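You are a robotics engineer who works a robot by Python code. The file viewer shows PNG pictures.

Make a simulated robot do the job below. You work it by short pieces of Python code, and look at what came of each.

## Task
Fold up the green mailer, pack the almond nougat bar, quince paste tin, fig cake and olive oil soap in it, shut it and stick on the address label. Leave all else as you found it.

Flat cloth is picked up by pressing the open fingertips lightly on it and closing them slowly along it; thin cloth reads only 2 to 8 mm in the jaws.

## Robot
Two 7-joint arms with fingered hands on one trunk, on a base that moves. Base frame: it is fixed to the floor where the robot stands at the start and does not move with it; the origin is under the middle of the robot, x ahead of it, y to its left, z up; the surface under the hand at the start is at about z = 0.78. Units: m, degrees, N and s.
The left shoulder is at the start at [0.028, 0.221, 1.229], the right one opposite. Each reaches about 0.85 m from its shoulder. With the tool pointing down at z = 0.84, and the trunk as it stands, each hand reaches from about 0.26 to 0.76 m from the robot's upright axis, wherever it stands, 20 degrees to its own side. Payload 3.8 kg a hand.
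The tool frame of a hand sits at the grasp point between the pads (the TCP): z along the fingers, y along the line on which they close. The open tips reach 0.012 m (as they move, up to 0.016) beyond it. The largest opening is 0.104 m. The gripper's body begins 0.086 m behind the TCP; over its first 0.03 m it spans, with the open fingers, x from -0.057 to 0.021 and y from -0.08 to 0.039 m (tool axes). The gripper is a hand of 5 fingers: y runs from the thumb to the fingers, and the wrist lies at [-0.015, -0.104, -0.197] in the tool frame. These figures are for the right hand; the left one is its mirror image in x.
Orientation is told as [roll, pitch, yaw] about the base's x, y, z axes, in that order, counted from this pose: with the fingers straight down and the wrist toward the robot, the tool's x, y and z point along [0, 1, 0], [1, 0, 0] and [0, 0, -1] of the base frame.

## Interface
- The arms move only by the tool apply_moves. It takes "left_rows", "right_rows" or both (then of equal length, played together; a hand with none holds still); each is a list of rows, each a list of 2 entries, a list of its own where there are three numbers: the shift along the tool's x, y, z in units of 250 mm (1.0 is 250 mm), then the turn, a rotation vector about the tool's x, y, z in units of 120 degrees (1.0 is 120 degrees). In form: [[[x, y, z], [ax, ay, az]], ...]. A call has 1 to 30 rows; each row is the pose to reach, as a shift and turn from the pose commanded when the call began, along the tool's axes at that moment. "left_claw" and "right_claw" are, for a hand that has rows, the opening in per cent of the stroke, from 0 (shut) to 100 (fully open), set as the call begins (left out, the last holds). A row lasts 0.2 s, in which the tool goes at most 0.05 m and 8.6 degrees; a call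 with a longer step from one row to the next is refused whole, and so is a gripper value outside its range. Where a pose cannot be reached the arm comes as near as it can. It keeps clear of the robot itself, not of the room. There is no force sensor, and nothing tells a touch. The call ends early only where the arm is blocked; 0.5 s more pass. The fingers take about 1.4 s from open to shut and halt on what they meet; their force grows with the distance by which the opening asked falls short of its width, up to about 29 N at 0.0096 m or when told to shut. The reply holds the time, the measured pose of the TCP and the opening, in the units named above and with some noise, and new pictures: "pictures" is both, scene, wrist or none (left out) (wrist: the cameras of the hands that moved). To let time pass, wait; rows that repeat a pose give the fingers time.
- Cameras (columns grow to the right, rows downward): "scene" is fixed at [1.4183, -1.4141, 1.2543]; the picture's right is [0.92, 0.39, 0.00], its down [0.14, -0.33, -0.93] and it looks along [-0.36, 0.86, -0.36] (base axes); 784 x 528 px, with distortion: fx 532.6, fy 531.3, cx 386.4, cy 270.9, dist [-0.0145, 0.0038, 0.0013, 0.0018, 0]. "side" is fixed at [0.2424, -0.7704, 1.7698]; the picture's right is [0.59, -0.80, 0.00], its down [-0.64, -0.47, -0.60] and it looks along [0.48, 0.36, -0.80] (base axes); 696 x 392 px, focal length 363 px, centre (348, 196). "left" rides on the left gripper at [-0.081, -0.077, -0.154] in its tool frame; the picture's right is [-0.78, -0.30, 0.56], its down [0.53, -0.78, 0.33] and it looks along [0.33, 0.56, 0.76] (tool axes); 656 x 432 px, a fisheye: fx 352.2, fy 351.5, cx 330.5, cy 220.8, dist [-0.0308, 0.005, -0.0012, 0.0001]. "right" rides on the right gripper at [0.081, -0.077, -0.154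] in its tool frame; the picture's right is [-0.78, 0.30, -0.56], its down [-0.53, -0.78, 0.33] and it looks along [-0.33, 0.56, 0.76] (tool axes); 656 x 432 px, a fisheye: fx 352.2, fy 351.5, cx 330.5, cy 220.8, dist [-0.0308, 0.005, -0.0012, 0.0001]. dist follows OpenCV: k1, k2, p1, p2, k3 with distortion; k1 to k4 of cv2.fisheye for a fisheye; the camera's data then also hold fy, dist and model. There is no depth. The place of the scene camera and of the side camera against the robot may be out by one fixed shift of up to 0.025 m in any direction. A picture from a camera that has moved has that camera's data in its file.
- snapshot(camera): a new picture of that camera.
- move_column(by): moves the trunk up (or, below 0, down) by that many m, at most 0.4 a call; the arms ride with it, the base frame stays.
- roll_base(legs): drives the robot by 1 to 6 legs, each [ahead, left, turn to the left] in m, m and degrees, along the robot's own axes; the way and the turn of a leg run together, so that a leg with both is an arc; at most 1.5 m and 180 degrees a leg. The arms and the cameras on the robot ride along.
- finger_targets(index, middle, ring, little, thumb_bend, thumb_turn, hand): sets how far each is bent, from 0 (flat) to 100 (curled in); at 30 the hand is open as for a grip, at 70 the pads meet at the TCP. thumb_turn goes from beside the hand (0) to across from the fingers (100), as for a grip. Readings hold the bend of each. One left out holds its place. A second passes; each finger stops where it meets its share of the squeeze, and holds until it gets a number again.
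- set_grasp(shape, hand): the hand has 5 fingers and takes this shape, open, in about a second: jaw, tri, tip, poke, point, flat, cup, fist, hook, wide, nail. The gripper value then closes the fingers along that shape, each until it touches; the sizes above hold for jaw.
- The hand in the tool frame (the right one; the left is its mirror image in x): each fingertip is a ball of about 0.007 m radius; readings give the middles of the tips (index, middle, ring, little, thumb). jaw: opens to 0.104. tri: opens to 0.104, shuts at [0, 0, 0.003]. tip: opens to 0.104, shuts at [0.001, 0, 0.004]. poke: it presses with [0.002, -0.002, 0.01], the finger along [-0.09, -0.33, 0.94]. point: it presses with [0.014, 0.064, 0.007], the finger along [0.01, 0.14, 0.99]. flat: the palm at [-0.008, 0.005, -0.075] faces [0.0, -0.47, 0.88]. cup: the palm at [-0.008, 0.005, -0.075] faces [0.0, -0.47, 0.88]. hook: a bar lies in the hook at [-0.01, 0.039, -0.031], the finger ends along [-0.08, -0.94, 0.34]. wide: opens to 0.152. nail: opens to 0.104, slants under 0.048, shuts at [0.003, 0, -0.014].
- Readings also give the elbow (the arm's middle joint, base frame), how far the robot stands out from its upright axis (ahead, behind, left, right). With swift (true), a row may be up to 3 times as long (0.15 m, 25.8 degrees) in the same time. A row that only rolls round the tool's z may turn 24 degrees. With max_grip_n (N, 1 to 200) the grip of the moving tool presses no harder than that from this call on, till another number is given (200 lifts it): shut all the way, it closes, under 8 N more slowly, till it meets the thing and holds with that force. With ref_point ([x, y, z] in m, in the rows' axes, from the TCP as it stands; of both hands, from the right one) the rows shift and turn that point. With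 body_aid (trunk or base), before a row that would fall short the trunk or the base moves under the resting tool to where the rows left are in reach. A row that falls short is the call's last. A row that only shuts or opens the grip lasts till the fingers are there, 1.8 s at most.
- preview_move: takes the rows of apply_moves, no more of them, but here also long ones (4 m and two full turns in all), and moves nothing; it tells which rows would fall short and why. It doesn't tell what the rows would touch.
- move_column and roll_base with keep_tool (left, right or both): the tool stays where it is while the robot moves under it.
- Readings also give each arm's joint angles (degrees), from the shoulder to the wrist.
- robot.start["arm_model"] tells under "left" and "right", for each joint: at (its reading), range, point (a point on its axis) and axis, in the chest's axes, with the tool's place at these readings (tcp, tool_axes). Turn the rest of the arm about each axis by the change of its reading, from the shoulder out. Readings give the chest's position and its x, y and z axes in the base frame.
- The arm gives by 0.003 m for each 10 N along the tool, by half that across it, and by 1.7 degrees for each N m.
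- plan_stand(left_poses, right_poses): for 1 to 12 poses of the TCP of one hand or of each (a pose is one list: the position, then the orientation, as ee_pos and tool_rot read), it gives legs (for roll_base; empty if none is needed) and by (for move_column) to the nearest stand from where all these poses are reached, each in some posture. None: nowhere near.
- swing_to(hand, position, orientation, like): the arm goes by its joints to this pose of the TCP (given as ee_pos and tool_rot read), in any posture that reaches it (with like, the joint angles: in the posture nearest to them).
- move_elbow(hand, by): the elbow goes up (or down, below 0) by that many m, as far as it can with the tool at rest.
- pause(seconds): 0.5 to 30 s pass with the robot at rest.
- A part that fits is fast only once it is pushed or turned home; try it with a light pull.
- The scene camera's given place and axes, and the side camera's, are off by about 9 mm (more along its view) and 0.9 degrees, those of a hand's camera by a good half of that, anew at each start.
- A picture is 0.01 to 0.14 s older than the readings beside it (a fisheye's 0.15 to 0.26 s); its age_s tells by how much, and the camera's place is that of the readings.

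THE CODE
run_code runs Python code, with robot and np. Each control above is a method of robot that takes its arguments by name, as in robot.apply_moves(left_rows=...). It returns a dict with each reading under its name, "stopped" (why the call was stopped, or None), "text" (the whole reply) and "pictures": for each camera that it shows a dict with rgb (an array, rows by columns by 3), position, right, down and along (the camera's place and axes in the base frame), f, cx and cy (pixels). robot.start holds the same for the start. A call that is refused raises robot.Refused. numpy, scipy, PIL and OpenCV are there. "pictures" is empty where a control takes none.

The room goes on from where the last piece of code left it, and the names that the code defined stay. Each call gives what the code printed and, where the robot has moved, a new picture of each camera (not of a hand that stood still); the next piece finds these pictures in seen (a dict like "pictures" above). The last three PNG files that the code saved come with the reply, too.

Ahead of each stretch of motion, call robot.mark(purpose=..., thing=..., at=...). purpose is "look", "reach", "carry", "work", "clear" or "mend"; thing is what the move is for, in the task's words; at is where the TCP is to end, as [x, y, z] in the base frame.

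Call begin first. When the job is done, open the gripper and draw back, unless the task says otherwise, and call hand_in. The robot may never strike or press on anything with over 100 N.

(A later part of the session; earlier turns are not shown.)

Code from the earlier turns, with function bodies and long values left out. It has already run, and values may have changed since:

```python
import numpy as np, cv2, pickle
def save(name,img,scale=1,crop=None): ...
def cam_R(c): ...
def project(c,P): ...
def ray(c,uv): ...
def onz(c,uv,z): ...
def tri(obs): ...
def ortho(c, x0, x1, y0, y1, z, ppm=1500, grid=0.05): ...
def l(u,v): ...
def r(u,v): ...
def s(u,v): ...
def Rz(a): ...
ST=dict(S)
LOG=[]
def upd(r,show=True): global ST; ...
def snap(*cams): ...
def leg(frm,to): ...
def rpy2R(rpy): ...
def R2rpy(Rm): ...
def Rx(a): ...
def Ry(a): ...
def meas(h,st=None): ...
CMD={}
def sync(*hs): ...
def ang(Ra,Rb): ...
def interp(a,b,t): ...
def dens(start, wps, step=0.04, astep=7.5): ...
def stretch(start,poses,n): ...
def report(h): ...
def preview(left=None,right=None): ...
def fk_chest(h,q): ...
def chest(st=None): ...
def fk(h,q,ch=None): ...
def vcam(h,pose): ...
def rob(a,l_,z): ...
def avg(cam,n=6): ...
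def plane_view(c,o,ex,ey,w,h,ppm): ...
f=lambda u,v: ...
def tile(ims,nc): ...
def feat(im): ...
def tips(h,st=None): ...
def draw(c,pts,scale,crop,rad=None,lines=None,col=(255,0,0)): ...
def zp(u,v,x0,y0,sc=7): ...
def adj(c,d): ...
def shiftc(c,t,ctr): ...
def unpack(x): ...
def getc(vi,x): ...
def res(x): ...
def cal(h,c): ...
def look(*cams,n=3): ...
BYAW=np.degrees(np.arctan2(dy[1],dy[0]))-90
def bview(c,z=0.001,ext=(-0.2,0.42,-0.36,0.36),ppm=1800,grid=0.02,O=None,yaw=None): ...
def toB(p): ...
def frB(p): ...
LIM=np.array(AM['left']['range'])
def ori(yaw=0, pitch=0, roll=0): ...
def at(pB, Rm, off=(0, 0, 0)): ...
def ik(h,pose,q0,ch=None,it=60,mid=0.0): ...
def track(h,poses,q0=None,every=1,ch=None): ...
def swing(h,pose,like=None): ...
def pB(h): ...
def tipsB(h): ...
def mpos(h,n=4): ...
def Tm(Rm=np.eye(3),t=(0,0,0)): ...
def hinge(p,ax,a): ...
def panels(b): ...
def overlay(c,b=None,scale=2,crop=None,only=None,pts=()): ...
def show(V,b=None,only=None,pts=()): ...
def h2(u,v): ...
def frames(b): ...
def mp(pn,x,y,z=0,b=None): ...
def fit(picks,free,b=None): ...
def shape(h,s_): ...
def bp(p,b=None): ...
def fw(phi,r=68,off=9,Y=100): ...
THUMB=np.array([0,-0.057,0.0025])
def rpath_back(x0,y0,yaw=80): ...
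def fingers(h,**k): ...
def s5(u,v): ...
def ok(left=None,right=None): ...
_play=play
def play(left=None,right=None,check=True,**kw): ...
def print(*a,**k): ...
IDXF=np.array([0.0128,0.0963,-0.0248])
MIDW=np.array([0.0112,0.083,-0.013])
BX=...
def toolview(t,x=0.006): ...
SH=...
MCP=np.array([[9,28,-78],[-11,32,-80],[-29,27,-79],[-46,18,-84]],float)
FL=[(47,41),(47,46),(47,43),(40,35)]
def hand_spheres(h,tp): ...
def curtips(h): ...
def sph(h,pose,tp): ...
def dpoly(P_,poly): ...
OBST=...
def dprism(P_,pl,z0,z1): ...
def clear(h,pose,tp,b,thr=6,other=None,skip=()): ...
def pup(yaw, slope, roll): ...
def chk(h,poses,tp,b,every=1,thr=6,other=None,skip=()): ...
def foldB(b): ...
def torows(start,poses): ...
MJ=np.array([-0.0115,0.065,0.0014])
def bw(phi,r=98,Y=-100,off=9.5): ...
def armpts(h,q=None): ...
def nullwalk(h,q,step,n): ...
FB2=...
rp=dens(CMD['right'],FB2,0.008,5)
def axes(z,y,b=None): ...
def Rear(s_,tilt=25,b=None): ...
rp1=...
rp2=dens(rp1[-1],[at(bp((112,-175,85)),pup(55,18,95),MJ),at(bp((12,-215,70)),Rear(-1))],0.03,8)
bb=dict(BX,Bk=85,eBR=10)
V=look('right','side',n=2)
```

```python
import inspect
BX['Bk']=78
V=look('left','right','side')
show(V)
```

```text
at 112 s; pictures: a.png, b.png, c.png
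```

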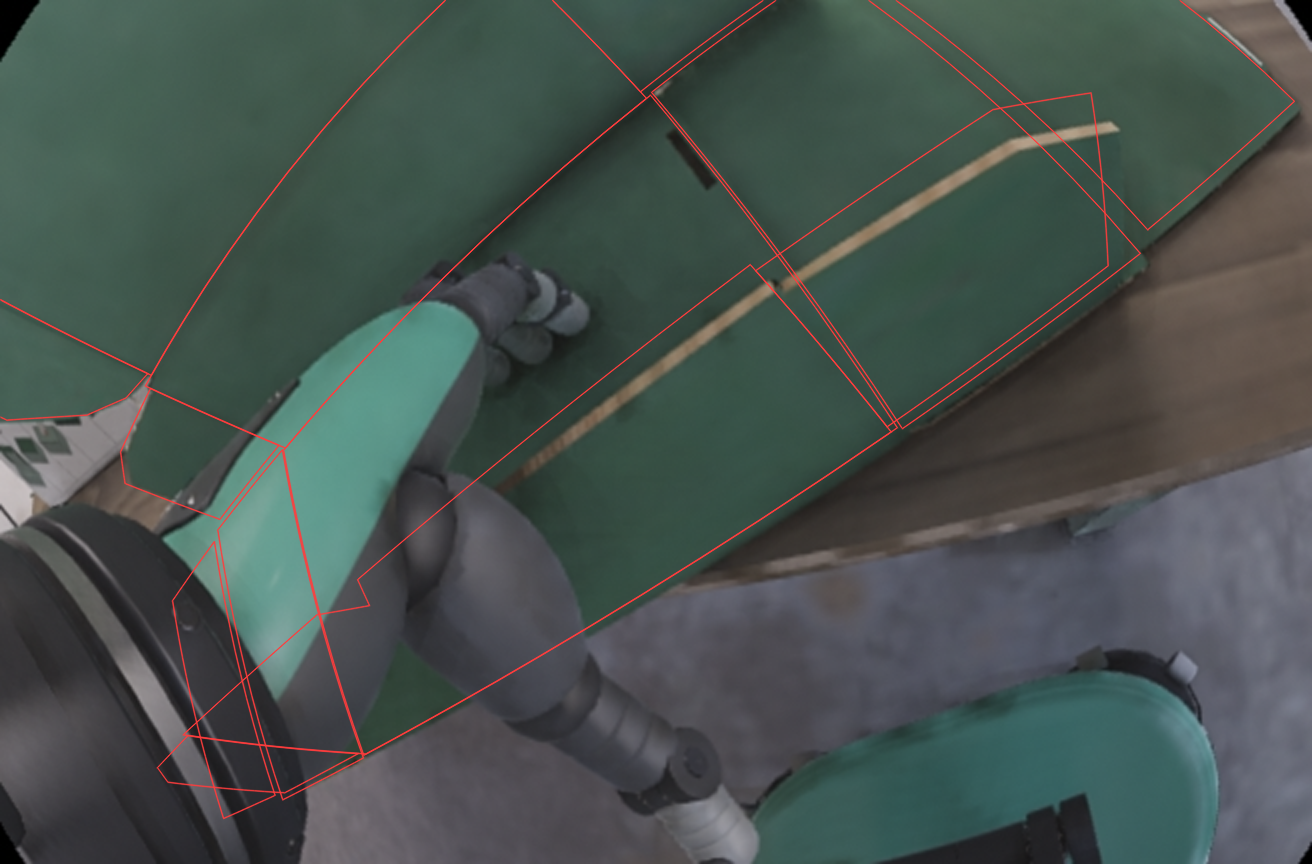

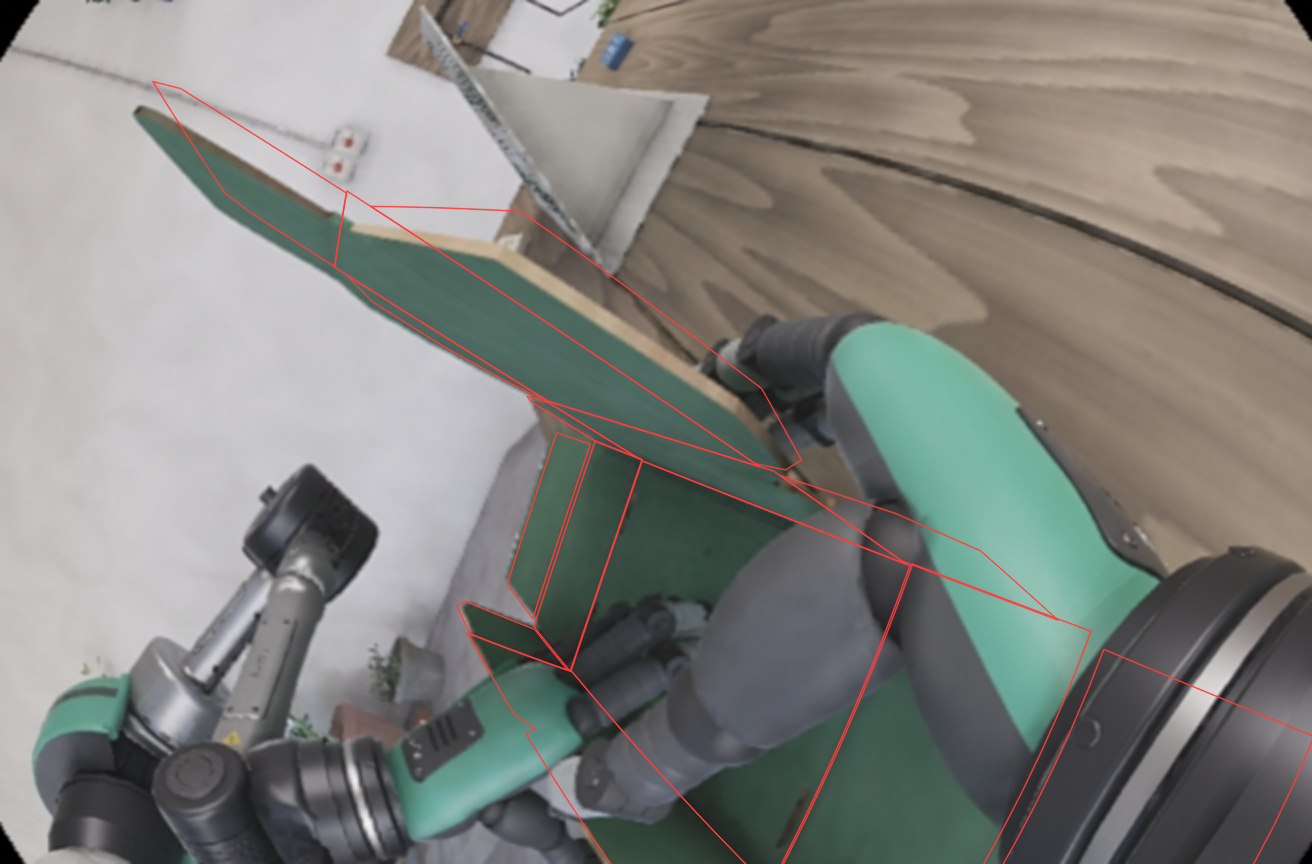

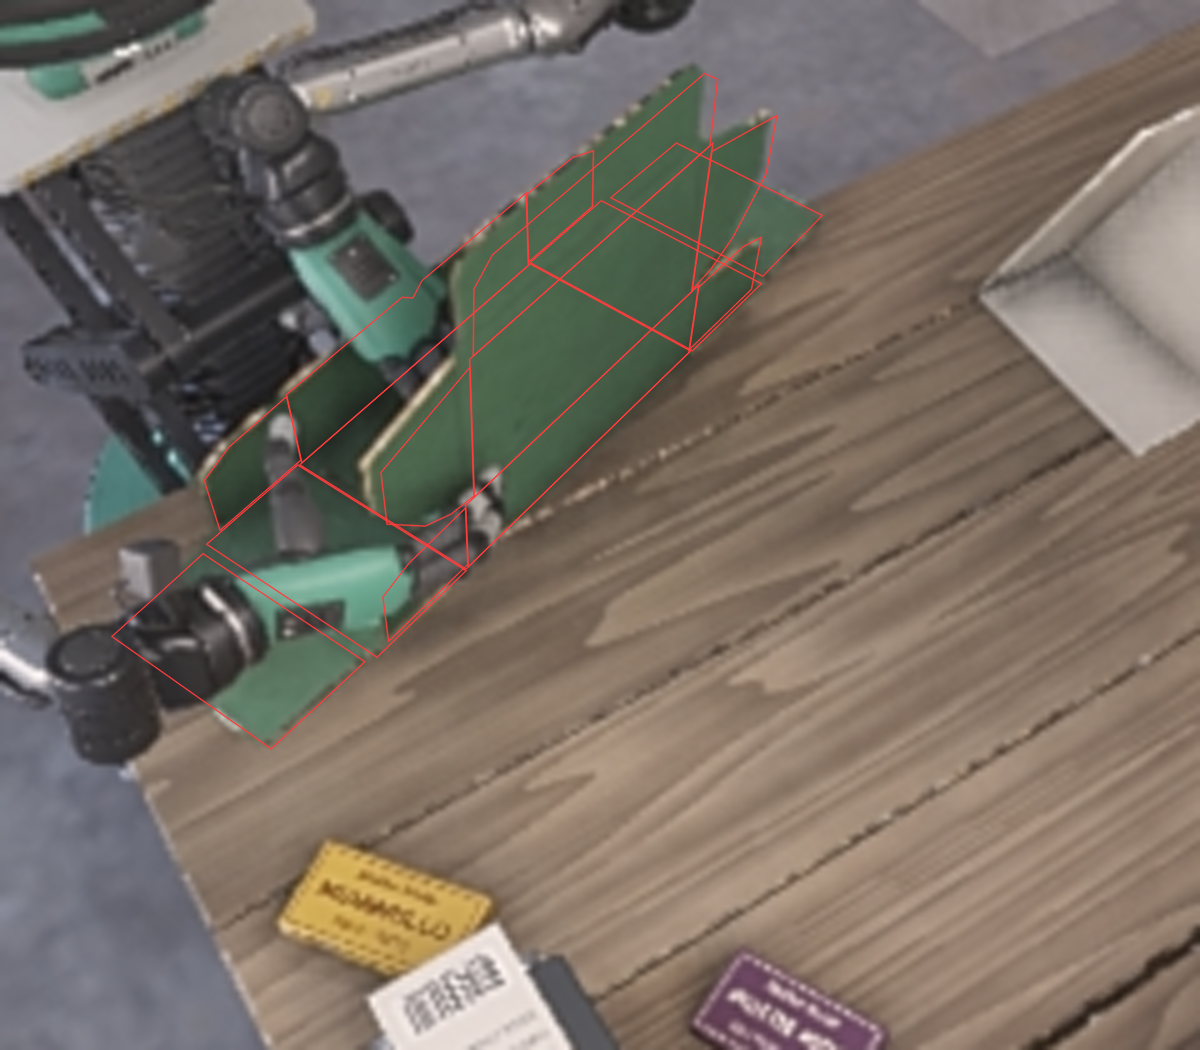

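```python
Vs=look('scene')
save('a.png',draw(Vs['scene'],[],2,(0,0,784,528)))
save('b.png',overlay(Vs['scene'],BX,4,(220,100,500,320)))
save('c.png',draw(V['side'],[],2,(0,0,696,392)))
print(ST['text'])
```

```text
taken
at 112 s; pictures: a.png, b.png, c.png
```

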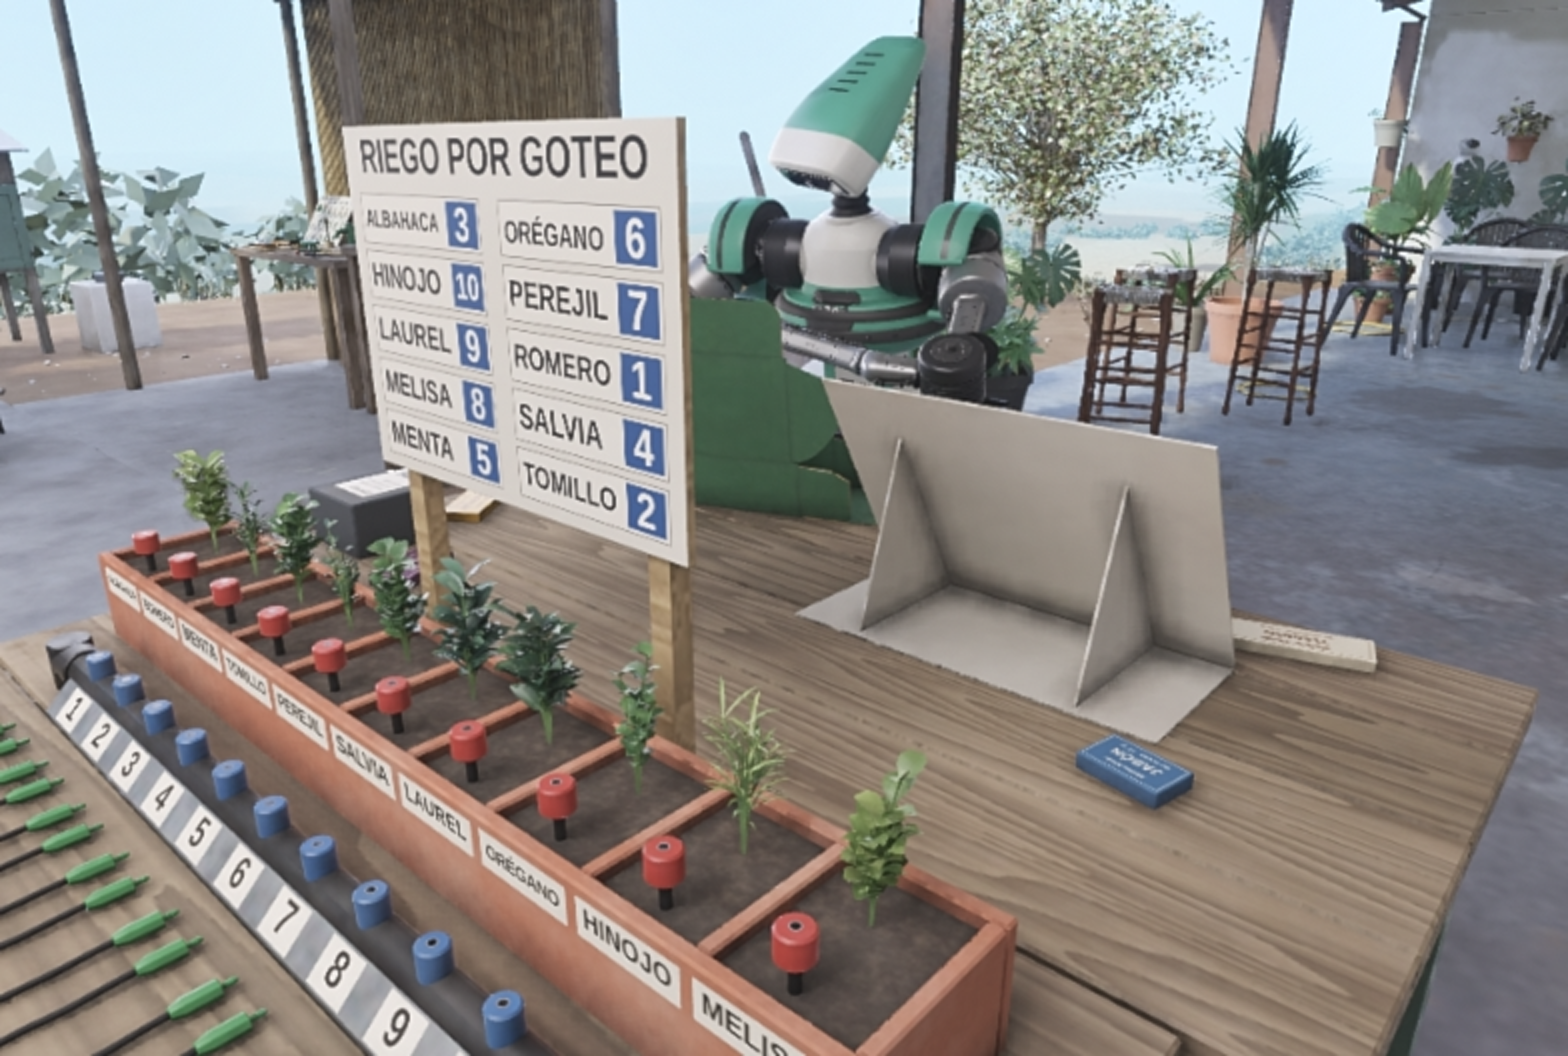

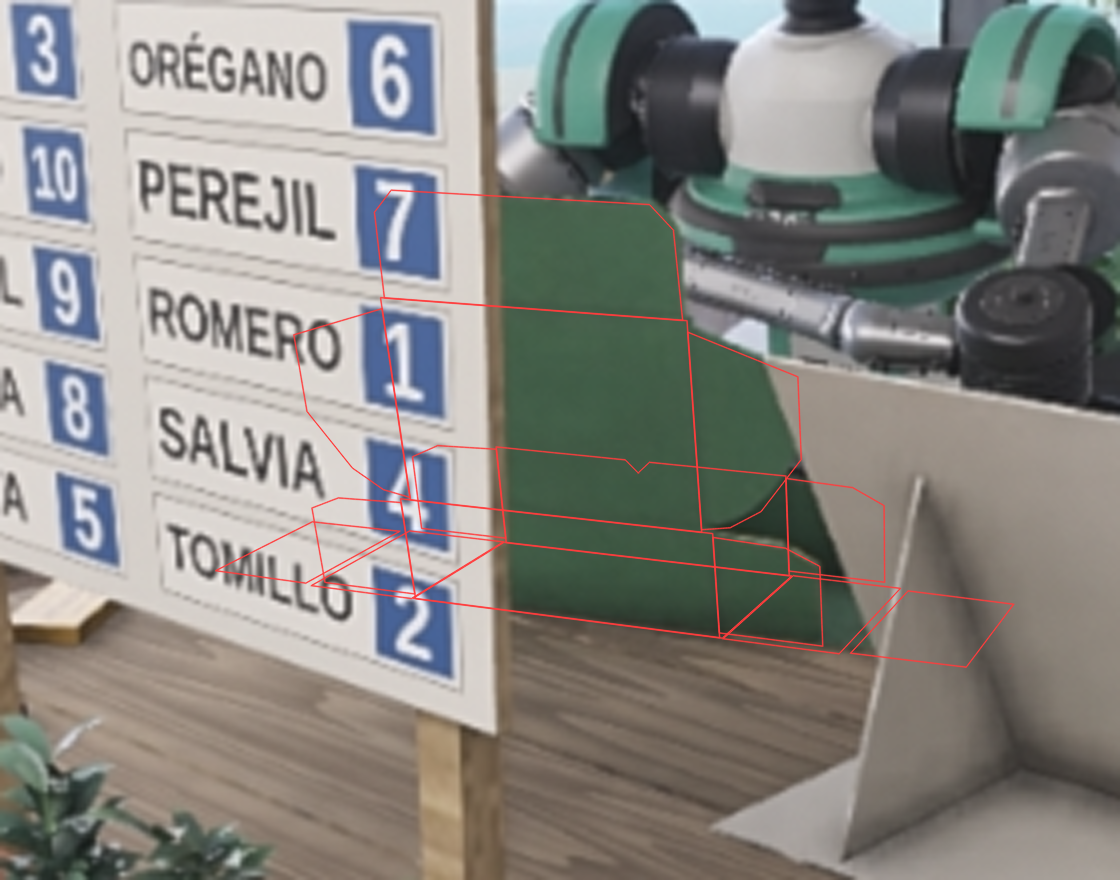

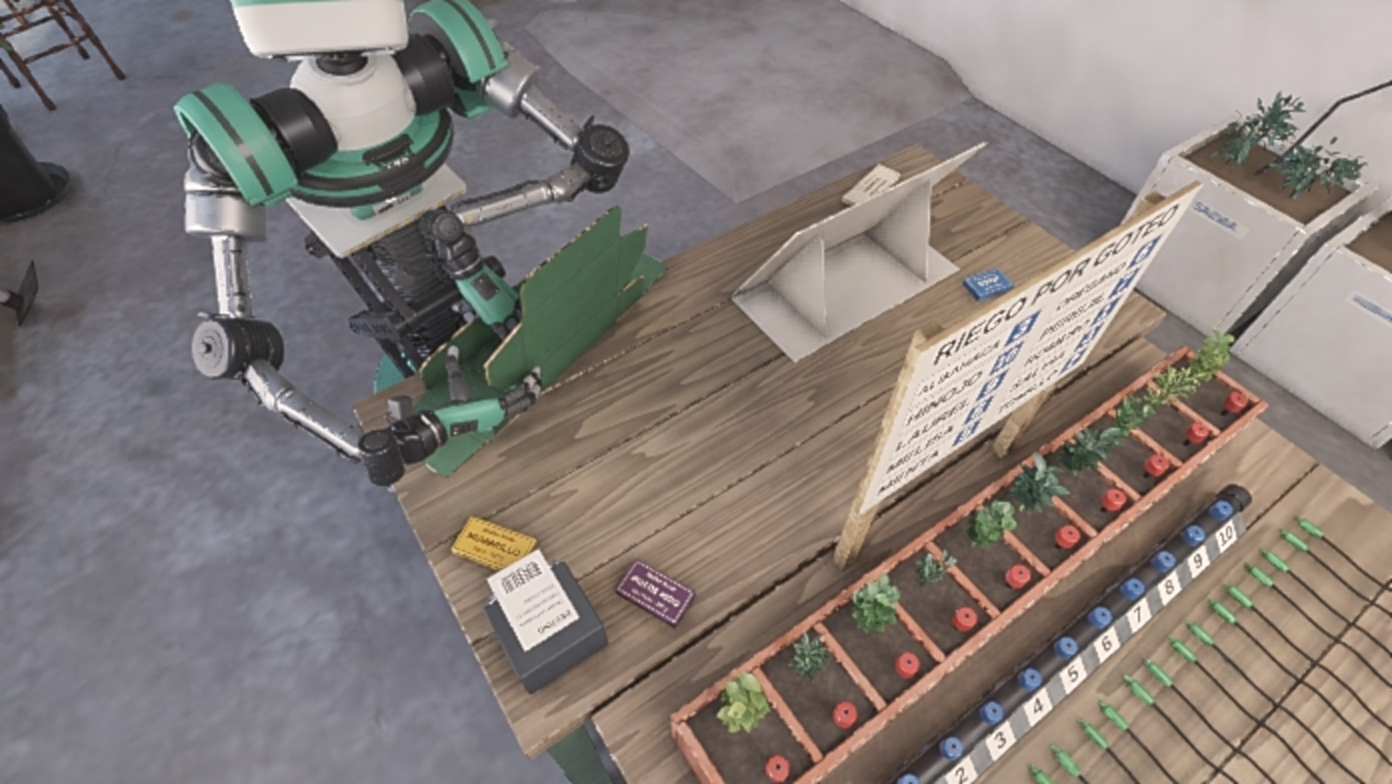

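```python
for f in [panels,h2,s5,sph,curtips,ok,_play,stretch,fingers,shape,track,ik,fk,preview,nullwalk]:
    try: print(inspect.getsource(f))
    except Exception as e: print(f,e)
print({k:np.round(v,1).tolist() for k,v in panels({**BX,'x':0,'y':0,'yaw':0,'F':0,'Bk':0}).items()})
print(SH['wide'], OBST)
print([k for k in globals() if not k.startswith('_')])
```

```text
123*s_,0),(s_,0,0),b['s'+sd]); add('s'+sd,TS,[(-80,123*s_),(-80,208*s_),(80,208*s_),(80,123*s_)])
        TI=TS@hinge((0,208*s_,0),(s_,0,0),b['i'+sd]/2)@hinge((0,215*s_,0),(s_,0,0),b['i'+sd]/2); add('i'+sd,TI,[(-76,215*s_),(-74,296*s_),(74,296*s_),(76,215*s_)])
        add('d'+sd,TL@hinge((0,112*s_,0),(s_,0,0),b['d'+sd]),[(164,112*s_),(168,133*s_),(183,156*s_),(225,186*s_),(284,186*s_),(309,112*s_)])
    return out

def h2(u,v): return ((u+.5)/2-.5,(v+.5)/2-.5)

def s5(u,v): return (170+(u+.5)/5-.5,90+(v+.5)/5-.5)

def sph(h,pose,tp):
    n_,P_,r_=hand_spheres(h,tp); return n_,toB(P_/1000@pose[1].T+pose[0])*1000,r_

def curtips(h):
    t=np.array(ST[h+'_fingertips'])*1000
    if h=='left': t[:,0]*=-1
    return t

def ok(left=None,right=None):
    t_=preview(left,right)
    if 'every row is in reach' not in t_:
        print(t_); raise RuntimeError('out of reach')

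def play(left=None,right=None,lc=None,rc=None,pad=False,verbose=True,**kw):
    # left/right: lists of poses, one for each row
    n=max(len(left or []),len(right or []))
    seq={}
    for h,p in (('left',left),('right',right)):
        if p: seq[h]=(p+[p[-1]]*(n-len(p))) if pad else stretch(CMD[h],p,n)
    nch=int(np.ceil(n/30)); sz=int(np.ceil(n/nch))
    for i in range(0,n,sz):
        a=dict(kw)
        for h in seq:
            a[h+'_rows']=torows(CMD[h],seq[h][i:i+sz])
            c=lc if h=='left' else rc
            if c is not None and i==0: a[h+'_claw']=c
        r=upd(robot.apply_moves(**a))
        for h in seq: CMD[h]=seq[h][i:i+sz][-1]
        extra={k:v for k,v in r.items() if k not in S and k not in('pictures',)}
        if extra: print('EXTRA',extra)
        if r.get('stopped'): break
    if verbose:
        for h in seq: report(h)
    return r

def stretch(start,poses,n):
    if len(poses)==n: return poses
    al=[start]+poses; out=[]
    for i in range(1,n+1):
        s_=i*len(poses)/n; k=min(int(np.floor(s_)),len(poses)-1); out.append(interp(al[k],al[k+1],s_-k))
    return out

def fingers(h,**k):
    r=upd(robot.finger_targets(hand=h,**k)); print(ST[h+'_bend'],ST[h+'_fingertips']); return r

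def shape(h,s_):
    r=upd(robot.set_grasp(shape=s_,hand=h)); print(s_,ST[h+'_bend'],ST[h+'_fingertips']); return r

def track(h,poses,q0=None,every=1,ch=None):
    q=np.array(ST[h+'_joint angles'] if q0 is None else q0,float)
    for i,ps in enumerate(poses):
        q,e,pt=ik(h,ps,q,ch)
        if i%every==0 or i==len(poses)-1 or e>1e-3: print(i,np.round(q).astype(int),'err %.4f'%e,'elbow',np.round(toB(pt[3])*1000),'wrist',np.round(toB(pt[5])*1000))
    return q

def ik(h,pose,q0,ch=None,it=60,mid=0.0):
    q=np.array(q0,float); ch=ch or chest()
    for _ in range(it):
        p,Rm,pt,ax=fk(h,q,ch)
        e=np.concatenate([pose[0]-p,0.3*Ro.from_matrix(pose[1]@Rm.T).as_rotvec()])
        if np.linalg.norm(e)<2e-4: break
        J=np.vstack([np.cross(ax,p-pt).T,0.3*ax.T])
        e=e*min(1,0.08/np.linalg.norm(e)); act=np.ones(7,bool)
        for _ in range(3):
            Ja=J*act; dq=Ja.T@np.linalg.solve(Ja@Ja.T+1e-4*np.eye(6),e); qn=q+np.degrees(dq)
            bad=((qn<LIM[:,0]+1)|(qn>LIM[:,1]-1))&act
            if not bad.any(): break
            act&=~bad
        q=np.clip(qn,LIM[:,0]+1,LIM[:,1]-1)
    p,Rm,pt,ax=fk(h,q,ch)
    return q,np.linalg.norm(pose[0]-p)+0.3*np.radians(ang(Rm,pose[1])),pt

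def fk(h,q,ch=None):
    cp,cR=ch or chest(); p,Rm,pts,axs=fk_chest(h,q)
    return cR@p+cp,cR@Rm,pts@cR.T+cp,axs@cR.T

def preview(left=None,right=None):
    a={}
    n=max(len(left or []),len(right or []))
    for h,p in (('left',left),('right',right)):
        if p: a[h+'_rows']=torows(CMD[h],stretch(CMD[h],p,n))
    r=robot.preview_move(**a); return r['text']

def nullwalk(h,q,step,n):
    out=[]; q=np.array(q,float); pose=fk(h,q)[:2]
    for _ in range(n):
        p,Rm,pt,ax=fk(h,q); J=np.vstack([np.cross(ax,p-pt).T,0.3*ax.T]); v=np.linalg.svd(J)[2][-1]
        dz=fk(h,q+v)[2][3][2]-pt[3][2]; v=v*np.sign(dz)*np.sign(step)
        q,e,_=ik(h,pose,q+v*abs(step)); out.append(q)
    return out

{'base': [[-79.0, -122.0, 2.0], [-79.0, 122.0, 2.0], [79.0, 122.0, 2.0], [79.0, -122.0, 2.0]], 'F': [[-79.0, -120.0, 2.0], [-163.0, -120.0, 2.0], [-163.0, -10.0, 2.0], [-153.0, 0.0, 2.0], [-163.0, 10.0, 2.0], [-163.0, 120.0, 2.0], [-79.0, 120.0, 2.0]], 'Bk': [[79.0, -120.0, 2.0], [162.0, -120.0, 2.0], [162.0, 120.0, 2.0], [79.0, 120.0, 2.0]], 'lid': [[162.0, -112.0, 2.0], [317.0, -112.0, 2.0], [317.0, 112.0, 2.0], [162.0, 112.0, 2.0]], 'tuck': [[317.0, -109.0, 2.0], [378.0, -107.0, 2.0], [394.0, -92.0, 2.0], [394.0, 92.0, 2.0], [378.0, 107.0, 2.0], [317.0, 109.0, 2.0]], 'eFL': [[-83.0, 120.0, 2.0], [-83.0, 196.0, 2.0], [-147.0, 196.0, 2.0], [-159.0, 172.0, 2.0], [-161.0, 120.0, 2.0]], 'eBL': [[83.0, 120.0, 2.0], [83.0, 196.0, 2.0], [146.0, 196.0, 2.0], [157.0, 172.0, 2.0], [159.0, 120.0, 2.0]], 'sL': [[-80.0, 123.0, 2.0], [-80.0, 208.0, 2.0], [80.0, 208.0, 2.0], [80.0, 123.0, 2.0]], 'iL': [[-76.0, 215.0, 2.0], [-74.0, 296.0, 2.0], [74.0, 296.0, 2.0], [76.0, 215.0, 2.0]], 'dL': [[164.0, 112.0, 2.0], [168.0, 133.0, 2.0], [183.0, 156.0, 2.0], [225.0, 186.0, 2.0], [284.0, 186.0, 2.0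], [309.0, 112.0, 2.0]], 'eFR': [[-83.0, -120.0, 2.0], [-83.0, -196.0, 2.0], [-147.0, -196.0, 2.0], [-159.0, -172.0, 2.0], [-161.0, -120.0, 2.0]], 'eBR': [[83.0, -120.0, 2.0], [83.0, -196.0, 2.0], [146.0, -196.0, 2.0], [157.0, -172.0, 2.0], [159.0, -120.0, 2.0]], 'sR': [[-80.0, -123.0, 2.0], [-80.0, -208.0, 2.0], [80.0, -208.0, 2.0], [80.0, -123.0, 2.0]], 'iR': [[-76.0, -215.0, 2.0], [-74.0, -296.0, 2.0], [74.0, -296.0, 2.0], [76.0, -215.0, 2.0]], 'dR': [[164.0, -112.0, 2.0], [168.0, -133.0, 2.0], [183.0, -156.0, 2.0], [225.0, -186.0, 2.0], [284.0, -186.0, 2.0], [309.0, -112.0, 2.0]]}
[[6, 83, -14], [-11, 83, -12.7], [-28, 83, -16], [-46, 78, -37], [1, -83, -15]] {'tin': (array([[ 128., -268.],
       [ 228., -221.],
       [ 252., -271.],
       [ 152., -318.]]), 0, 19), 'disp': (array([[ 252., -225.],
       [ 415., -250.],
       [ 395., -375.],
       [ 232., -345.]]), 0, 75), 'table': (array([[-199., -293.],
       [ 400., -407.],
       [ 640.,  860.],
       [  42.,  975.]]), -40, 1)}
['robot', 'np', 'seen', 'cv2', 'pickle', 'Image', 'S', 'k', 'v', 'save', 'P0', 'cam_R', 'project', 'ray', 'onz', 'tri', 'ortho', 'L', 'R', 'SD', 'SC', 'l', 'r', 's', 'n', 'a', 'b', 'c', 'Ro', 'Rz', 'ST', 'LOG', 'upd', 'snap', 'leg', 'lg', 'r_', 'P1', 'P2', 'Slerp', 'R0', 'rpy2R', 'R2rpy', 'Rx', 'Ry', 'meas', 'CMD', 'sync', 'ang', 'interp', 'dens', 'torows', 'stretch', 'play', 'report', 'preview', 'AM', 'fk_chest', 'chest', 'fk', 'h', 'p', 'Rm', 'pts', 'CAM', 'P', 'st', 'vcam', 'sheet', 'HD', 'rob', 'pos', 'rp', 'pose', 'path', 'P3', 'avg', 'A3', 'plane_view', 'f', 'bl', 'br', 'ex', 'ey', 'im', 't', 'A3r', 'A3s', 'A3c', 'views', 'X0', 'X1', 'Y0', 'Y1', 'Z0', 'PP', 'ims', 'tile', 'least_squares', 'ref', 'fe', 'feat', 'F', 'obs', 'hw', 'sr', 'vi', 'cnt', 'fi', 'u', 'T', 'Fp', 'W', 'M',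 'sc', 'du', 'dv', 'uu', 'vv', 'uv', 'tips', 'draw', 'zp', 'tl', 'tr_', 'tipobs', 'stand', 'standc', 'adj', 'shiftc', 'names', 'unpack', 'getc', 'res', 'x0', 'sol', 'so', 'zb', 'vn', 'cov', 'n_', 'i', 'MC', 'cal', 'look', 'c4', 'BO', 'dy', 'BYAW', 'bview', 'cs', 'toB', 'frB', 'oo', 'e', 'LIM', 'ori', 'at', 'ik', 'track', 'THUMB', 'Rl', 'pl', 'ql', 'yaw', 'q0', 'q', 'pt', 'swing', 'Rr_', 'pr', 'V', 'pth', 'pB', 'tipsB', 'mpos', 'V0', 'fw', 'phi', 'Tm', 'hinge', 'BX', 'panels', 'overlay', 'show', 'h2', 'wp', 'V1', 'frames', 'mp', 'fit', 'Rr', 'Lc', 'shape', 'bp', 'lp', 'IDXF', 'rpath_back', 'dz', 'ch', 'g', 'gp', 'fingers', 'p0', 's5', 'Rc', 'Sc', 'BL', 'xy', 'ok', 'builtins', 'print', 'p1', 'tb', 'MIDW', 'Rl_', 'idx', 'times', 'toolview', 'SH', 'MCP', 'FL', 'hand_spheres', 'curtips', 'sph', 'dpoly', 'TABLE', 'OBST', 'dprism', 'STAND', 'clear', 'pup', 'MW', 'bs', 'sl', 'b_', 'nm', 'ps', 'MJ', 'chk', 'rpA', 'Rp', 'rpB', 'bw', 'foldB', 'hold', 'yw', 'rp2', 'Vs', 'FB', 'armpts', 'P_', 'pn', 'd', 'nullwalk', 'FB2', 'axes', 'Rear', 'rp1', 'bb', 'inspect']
at 112 s; pictures: none, as the robot has not moved
```

```python
Lc,Rc,Sc=V['left'],V['right'],V['side']
picks=[(Lc,h2(1115,127),'eFR',(-147,-196)),(Lc,h2(1014,146),'eFR',(-159,-172)),(Lc,h2(772,287),'F',(-163,-120)),
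(Lc,h2(655,95),'base',(79,-122)),(Lc,h2(1143,260),'sR',(-80,-208)),(Lc,h2(1297,108),'iR',(-74,-296)),
(Rc,h2(137,112),'tuck',(394,-92)),(Rc,h2(505,250),'dR',(284,-186)),(Rc,h2(738,405),'dR',(225,-186)),(Rc,h2(352,229),'dR',(309,-112)),
(Sc,s5(697,66),'tuck',(394,92)),(Sc,s5(767,113),'dL',(284,186)),(Sc,s5(366,464),'dR',(284,-186)),(Sc,s5(203,470),'eFR',(-147,-196)),(Sc,s5(271,748),'iR',(74,-296)),(Sc,s5(820,215),'iL',(74,296))]
b1=fit(picks,['x','y','yaw','F','Bk'])
b2=fit(picks,['x','y','yaw','F','Bk','lid','eFR'])
show(V,b2)
print(MCP,FL); print(tipsB('right'))
```

```text
{'x': -88.5, 'y': 22.7, 'yaw': 9.8, 'F': 95.0, 'Bk': 79.5} res [-0.  -4.1  3.4 -2.3 -1.5  9.  -2.2  1.5 -0.7  0.5  0.2 -0.2 -1.4 -1.5 -3.1 -1.2  5.   4.2  1.7  1.  -0.9 -0.2  0.5 -0.6  1.1  0.1 -1.3  0.5 -0.4 -0.5  0.4
 -0.1]
{'x': -88.7, 'y': 23.1, 'yaw': 9.8, 'F': 98.0, 'Bk': 78.2, 'lid': 1.8, 'eFR': -3.7} res [ 1.7 -1.4  0.9 -2.9 -8.3  0.9 -2.5  1.9 -1.1  0.9 -0.   0.1 -1.6 -0.5 -2.4 -2.4  5.7  1.6  2.1  0.6 -1.  -0.4  0.7 -0.6  1.3  0.1 -1.5  0.2 -0.4 -0.6  0.5
 -0.2]
[[  9.  28. -78.]
 [-11.  32. -80.]
 [-29.  27. -79.]
 [-46.  18. -84.]] [(47, 41), (47, 46), (47, 43), (40, 35)]
[[  43.6  -64.   110.5]
 [  39.7  -65.9   95.2]
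 [  38.   -70.5   77.8]
 [  46.2  -91.5   63.4]
 [ -52.6 -144.   143.1]]
at 112 s; pictures: a.png, b.png, c.png
```

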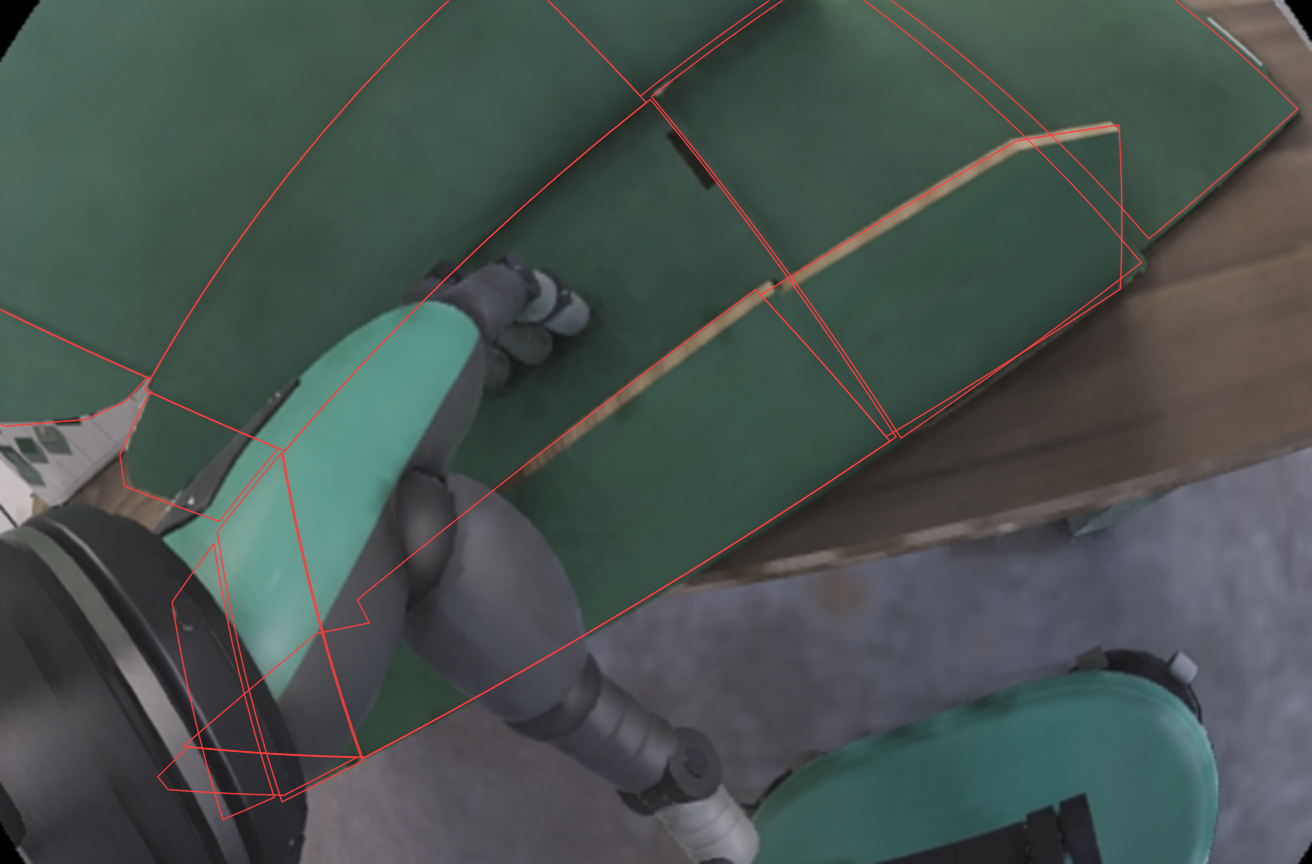

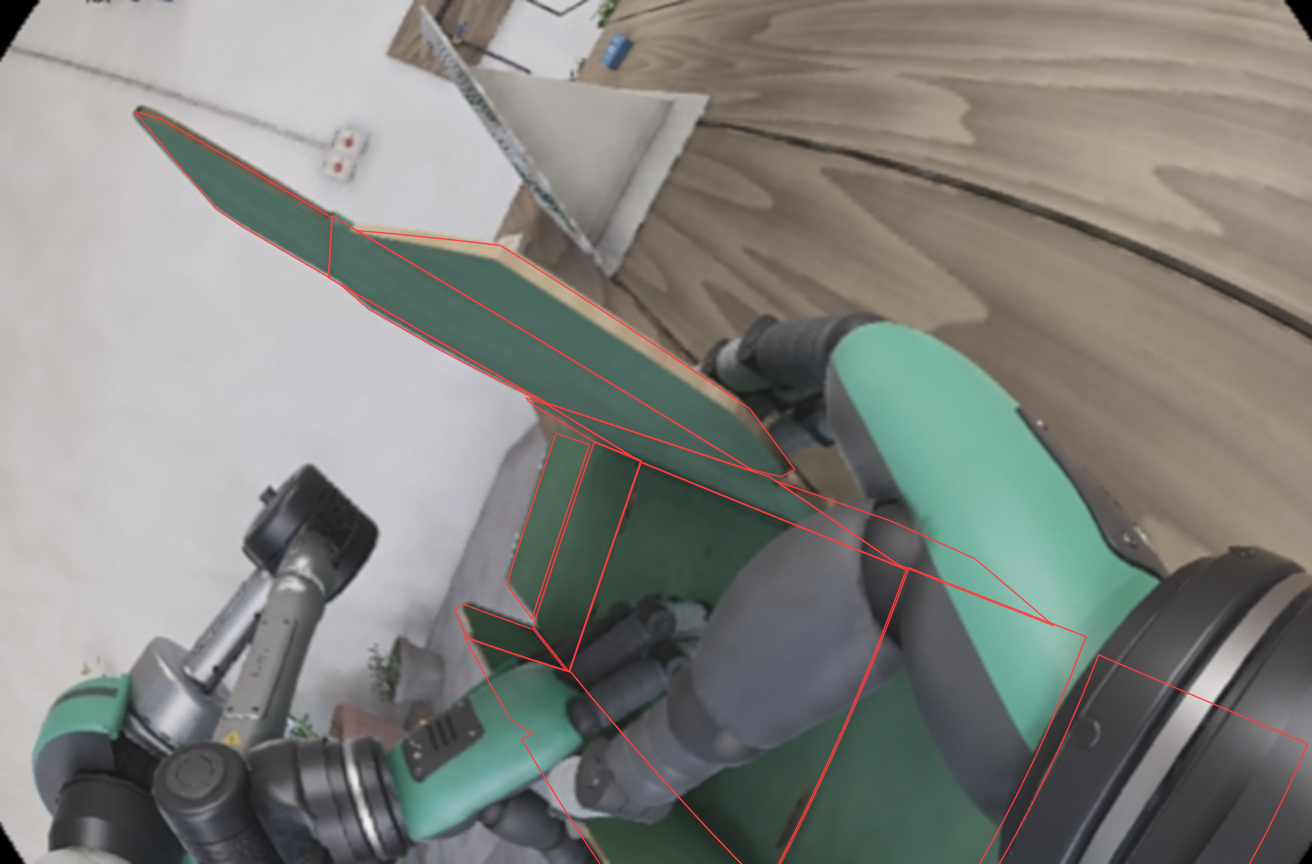

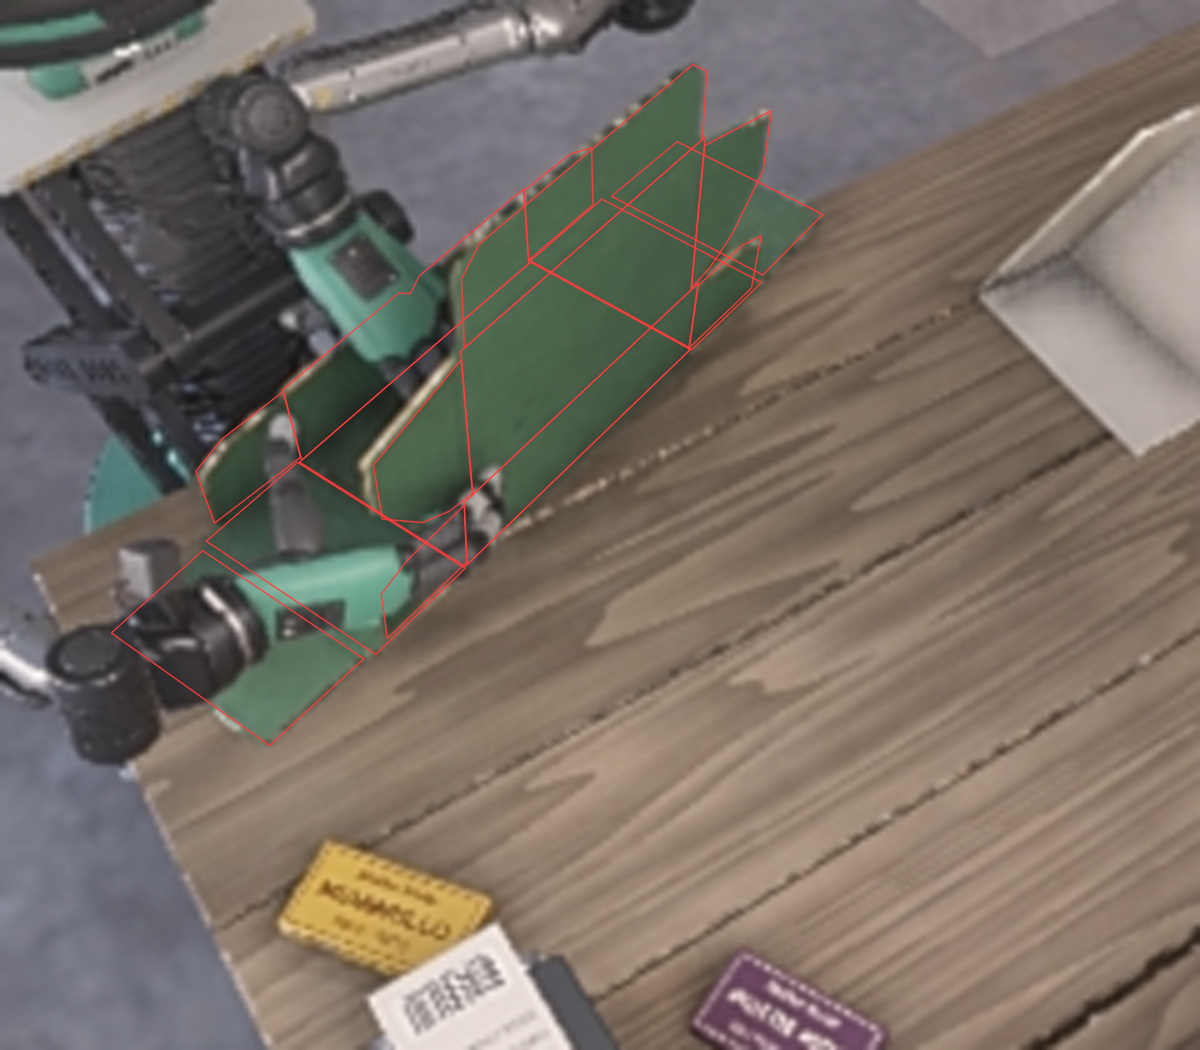

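```python
BX.update(x=-88.5,y=22.7,yaw=9.8,F=97,Bk=79.5,eBR=10)
print(SH); print(ST['right_grip_width'],ST['right_bend'],ST['left_grip_width'],ST['left_bend'])
def loc(pB_,b=None):
    b=b or BX; return (np.array(pB_,float)-np.array([b['x'],b['y'],0]))@Rz(b['yaw'])
print('L tips',np.round(loc(tipsB('left')),1)); print('R tips',np.round(loc(tipsB('right')),1))
print(MIDW,MJ,THUMB,IDXF)
print(type(LOG),len(LOG), LOG[-1].keys() if isinstance(LOG[-1],dict) else LOG[-1])
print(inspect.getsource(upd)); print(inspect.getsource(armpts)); print(LIM)
```

```text
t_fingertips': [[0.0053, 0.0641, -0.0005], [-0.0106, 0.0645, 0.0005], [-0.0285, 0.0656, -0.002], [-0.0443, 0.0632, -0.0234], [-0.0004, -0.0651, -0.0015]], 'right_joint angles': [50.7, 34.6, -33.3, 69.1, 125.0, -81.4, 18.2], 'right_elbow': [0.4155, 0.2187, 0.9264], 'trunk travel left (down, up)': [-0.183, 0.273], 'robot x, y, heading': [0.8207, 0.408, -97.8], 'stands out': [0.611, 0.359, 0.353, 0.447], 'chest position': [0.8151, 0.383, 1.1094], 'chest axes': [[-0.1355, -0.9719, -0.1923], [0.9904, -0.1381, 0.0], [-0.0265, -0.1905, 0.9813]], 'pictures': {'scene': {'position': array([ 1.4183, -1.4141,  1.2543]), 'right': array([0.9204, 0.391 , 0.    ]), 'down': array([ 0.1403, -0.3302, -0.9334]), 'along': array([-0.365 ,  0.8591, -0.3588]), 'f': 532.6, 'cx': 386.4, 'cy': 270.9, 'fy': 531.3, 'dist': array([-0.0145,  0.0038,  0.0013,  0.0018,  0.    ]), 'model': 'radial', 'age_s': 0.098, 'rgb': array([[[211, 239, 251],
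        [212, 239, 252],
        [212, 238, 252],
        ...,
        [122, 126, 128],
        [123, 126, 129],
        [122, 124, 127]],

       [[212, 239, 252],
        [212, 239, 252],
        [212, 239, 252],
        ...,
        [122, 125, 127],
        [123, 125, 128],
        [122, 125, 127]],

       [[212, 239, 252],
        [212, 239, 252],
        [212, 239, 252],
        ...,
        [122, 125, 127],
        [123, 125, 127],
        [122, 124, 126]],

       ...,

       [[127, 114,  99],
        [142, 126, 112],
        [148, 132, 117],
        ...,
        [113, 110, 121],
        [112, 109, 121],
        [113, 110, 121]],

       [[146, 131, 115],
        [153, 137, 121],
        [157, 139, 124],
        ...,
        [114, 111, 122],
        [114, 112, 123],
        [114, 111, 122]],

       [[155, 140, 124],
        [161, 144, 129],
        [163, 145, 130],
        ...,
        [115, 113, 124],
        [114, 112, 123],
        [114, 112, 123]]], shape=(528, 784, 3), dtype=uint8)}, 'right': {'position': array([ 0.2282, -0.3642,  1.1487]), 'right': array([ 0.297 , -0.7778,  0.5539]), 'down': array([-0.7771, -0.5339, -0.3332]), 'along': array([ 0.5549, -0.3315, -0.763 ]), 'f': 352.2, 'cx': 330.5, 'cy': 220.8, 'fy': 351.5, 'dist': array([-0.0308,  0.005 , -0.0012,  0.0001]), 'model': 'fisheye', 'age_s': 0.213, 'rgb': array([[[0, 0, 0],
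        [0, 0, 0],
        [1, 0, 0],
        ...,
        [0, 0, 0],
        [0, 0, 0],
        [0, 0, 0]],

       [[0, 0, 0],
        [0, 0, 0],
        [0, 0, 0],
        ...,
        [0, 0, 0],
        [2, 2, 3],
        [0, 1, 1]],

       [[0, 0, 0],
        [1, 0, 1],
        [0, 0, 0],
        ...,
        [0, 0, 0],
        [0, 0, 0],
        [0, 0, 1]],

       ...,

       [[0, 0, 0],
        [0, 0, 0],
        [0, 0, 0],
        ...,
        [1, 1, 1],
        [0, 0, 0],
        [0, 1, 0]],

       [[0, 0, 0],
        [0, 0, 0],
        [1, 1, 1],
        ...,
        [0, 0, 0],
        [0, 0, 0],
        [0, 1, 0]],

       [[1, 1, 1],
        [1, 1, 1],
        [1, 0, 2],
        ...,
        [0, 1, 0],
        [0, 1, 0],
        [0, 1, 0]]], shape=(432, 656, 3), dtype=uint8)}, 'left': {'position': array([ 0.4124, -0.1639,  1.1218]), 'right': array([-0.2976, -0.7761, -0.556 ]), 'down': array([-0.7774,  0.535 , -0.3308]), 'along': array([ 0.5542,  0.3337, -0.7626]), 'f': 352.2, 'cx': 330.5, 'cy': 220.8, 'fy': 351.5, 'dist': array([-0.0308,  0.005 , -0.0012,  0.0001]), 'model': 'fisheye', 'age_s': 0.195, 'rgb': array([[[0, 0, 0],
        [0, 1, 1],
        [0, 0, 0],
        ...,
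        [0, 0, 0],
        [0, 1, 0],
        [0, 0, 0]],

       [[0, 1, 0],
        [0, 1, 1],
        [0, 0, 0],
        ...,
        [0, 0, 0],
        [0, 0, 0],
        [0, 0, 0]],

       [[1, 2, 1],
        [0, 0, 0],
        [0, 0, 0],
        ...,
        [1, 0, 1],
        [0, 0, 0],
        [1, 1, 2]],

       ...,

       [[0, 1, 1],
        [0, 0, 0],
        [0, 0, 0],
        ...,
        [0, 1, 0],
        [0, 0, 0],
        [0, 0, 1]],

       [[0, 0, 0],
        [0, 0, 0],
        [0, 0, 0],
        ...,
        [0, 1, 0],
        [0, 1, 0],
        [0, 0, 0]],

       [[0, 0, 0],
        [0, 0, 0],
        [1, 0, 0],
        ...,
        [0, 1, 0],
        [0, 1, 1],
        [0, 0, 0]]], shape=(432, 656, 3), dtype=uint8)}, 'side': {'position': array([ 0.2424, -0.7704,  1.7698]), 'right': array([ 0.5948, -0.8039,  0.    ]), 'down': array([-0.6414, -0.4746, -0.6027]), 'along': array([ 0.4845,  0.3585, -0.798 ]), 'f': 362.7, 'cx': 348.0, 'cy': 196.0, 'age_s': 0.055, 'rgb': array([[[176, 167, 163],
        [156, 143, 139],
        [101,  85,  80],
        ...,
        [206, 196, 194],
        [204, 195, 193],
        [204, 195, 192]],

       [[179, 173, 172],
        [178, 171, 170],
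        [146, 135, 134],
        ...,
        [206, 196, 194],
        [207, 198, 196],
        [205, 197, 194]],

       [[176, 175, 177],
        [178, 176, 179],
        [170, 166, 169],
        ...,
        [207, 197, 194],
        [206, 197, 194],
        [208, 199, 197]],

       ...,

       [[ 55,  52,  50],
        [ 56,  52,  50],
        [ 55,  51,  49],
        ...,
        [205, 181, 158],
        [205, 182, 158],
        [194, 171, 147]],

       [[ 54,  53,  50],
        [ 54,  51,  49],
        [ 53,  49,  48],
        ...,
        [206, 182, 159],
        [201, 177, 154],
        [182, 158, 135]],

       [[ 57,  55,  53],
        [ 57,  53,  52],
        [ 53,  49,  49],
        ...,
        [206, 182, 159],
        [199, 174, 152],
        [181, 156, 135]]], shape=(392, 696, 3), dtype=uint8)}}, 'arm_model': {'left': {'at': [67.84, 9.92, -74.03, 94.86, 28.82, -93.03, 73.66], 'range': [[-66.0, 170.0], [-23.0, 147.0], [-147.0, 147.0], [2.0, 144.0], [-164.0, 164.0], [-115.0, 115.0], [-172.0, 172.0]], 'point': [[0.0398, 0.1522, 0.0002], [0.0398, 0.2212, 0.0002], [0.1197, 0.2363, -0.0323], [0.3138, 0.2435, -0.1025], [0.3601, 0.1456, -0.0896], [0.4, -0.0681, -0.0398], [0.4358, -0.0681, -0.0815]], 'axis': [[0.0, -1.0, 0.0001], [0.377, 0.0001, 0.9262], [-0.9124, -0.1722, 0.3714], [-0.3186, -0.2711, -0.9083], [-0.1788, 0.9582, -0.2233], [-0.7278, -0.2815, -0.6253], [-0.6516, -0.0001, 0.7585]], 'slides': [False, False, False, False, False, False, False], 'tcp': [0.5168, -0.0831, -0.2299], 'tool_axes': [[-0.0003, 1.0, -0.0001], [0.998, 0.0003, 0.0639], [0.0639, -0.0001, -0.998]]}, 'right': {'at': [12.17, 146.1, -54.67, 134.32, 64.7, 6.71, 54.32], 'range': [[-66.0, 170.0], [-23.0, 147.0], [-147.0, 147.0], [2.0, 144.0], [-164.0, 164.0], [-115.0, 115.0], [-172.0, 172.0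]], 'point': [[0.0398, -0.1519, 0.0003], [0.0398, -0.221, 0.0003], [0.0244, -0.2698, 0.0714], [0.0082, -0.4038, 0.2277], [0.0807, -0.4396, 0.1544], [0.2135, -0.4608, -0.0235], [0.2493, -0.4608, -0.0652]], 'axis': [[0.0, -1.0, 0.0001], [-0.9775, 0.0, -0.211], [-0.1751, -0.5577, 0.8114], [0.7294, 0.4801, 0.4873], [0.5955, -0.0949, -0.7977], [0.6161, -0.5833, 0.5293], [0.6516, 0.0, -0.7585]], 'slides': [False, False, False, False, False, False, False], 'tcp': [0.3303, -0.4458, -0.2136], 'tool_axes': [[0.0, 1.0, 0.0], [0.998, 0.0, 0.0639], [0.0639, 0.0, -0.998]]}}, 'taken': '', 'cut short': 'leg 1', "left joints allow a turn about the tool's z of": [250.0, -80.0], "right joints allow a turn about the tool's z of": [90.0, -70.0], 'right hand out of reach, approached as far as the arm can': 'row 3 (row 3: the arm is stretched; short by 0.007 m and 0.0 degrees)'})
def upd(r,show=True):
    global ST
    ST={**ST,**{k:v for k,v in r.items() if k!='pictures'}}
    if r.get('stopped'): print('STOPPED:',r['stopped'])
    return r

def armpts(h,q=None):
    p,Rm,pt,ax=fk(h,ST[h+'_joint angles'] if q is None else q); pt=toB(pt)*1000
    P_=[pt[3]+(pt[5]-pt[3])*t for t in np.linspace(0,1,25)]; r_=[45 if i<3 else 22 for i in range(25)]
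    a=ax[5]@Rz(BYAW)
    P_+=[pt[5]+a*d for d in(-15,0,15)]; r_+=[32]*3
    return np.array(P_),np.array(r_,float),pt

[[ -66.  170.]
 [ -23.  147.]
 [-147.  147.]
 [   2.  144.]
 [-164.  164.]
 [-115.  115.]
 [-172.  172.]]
at 112 s; pictures: none, as the robot has not moved
```

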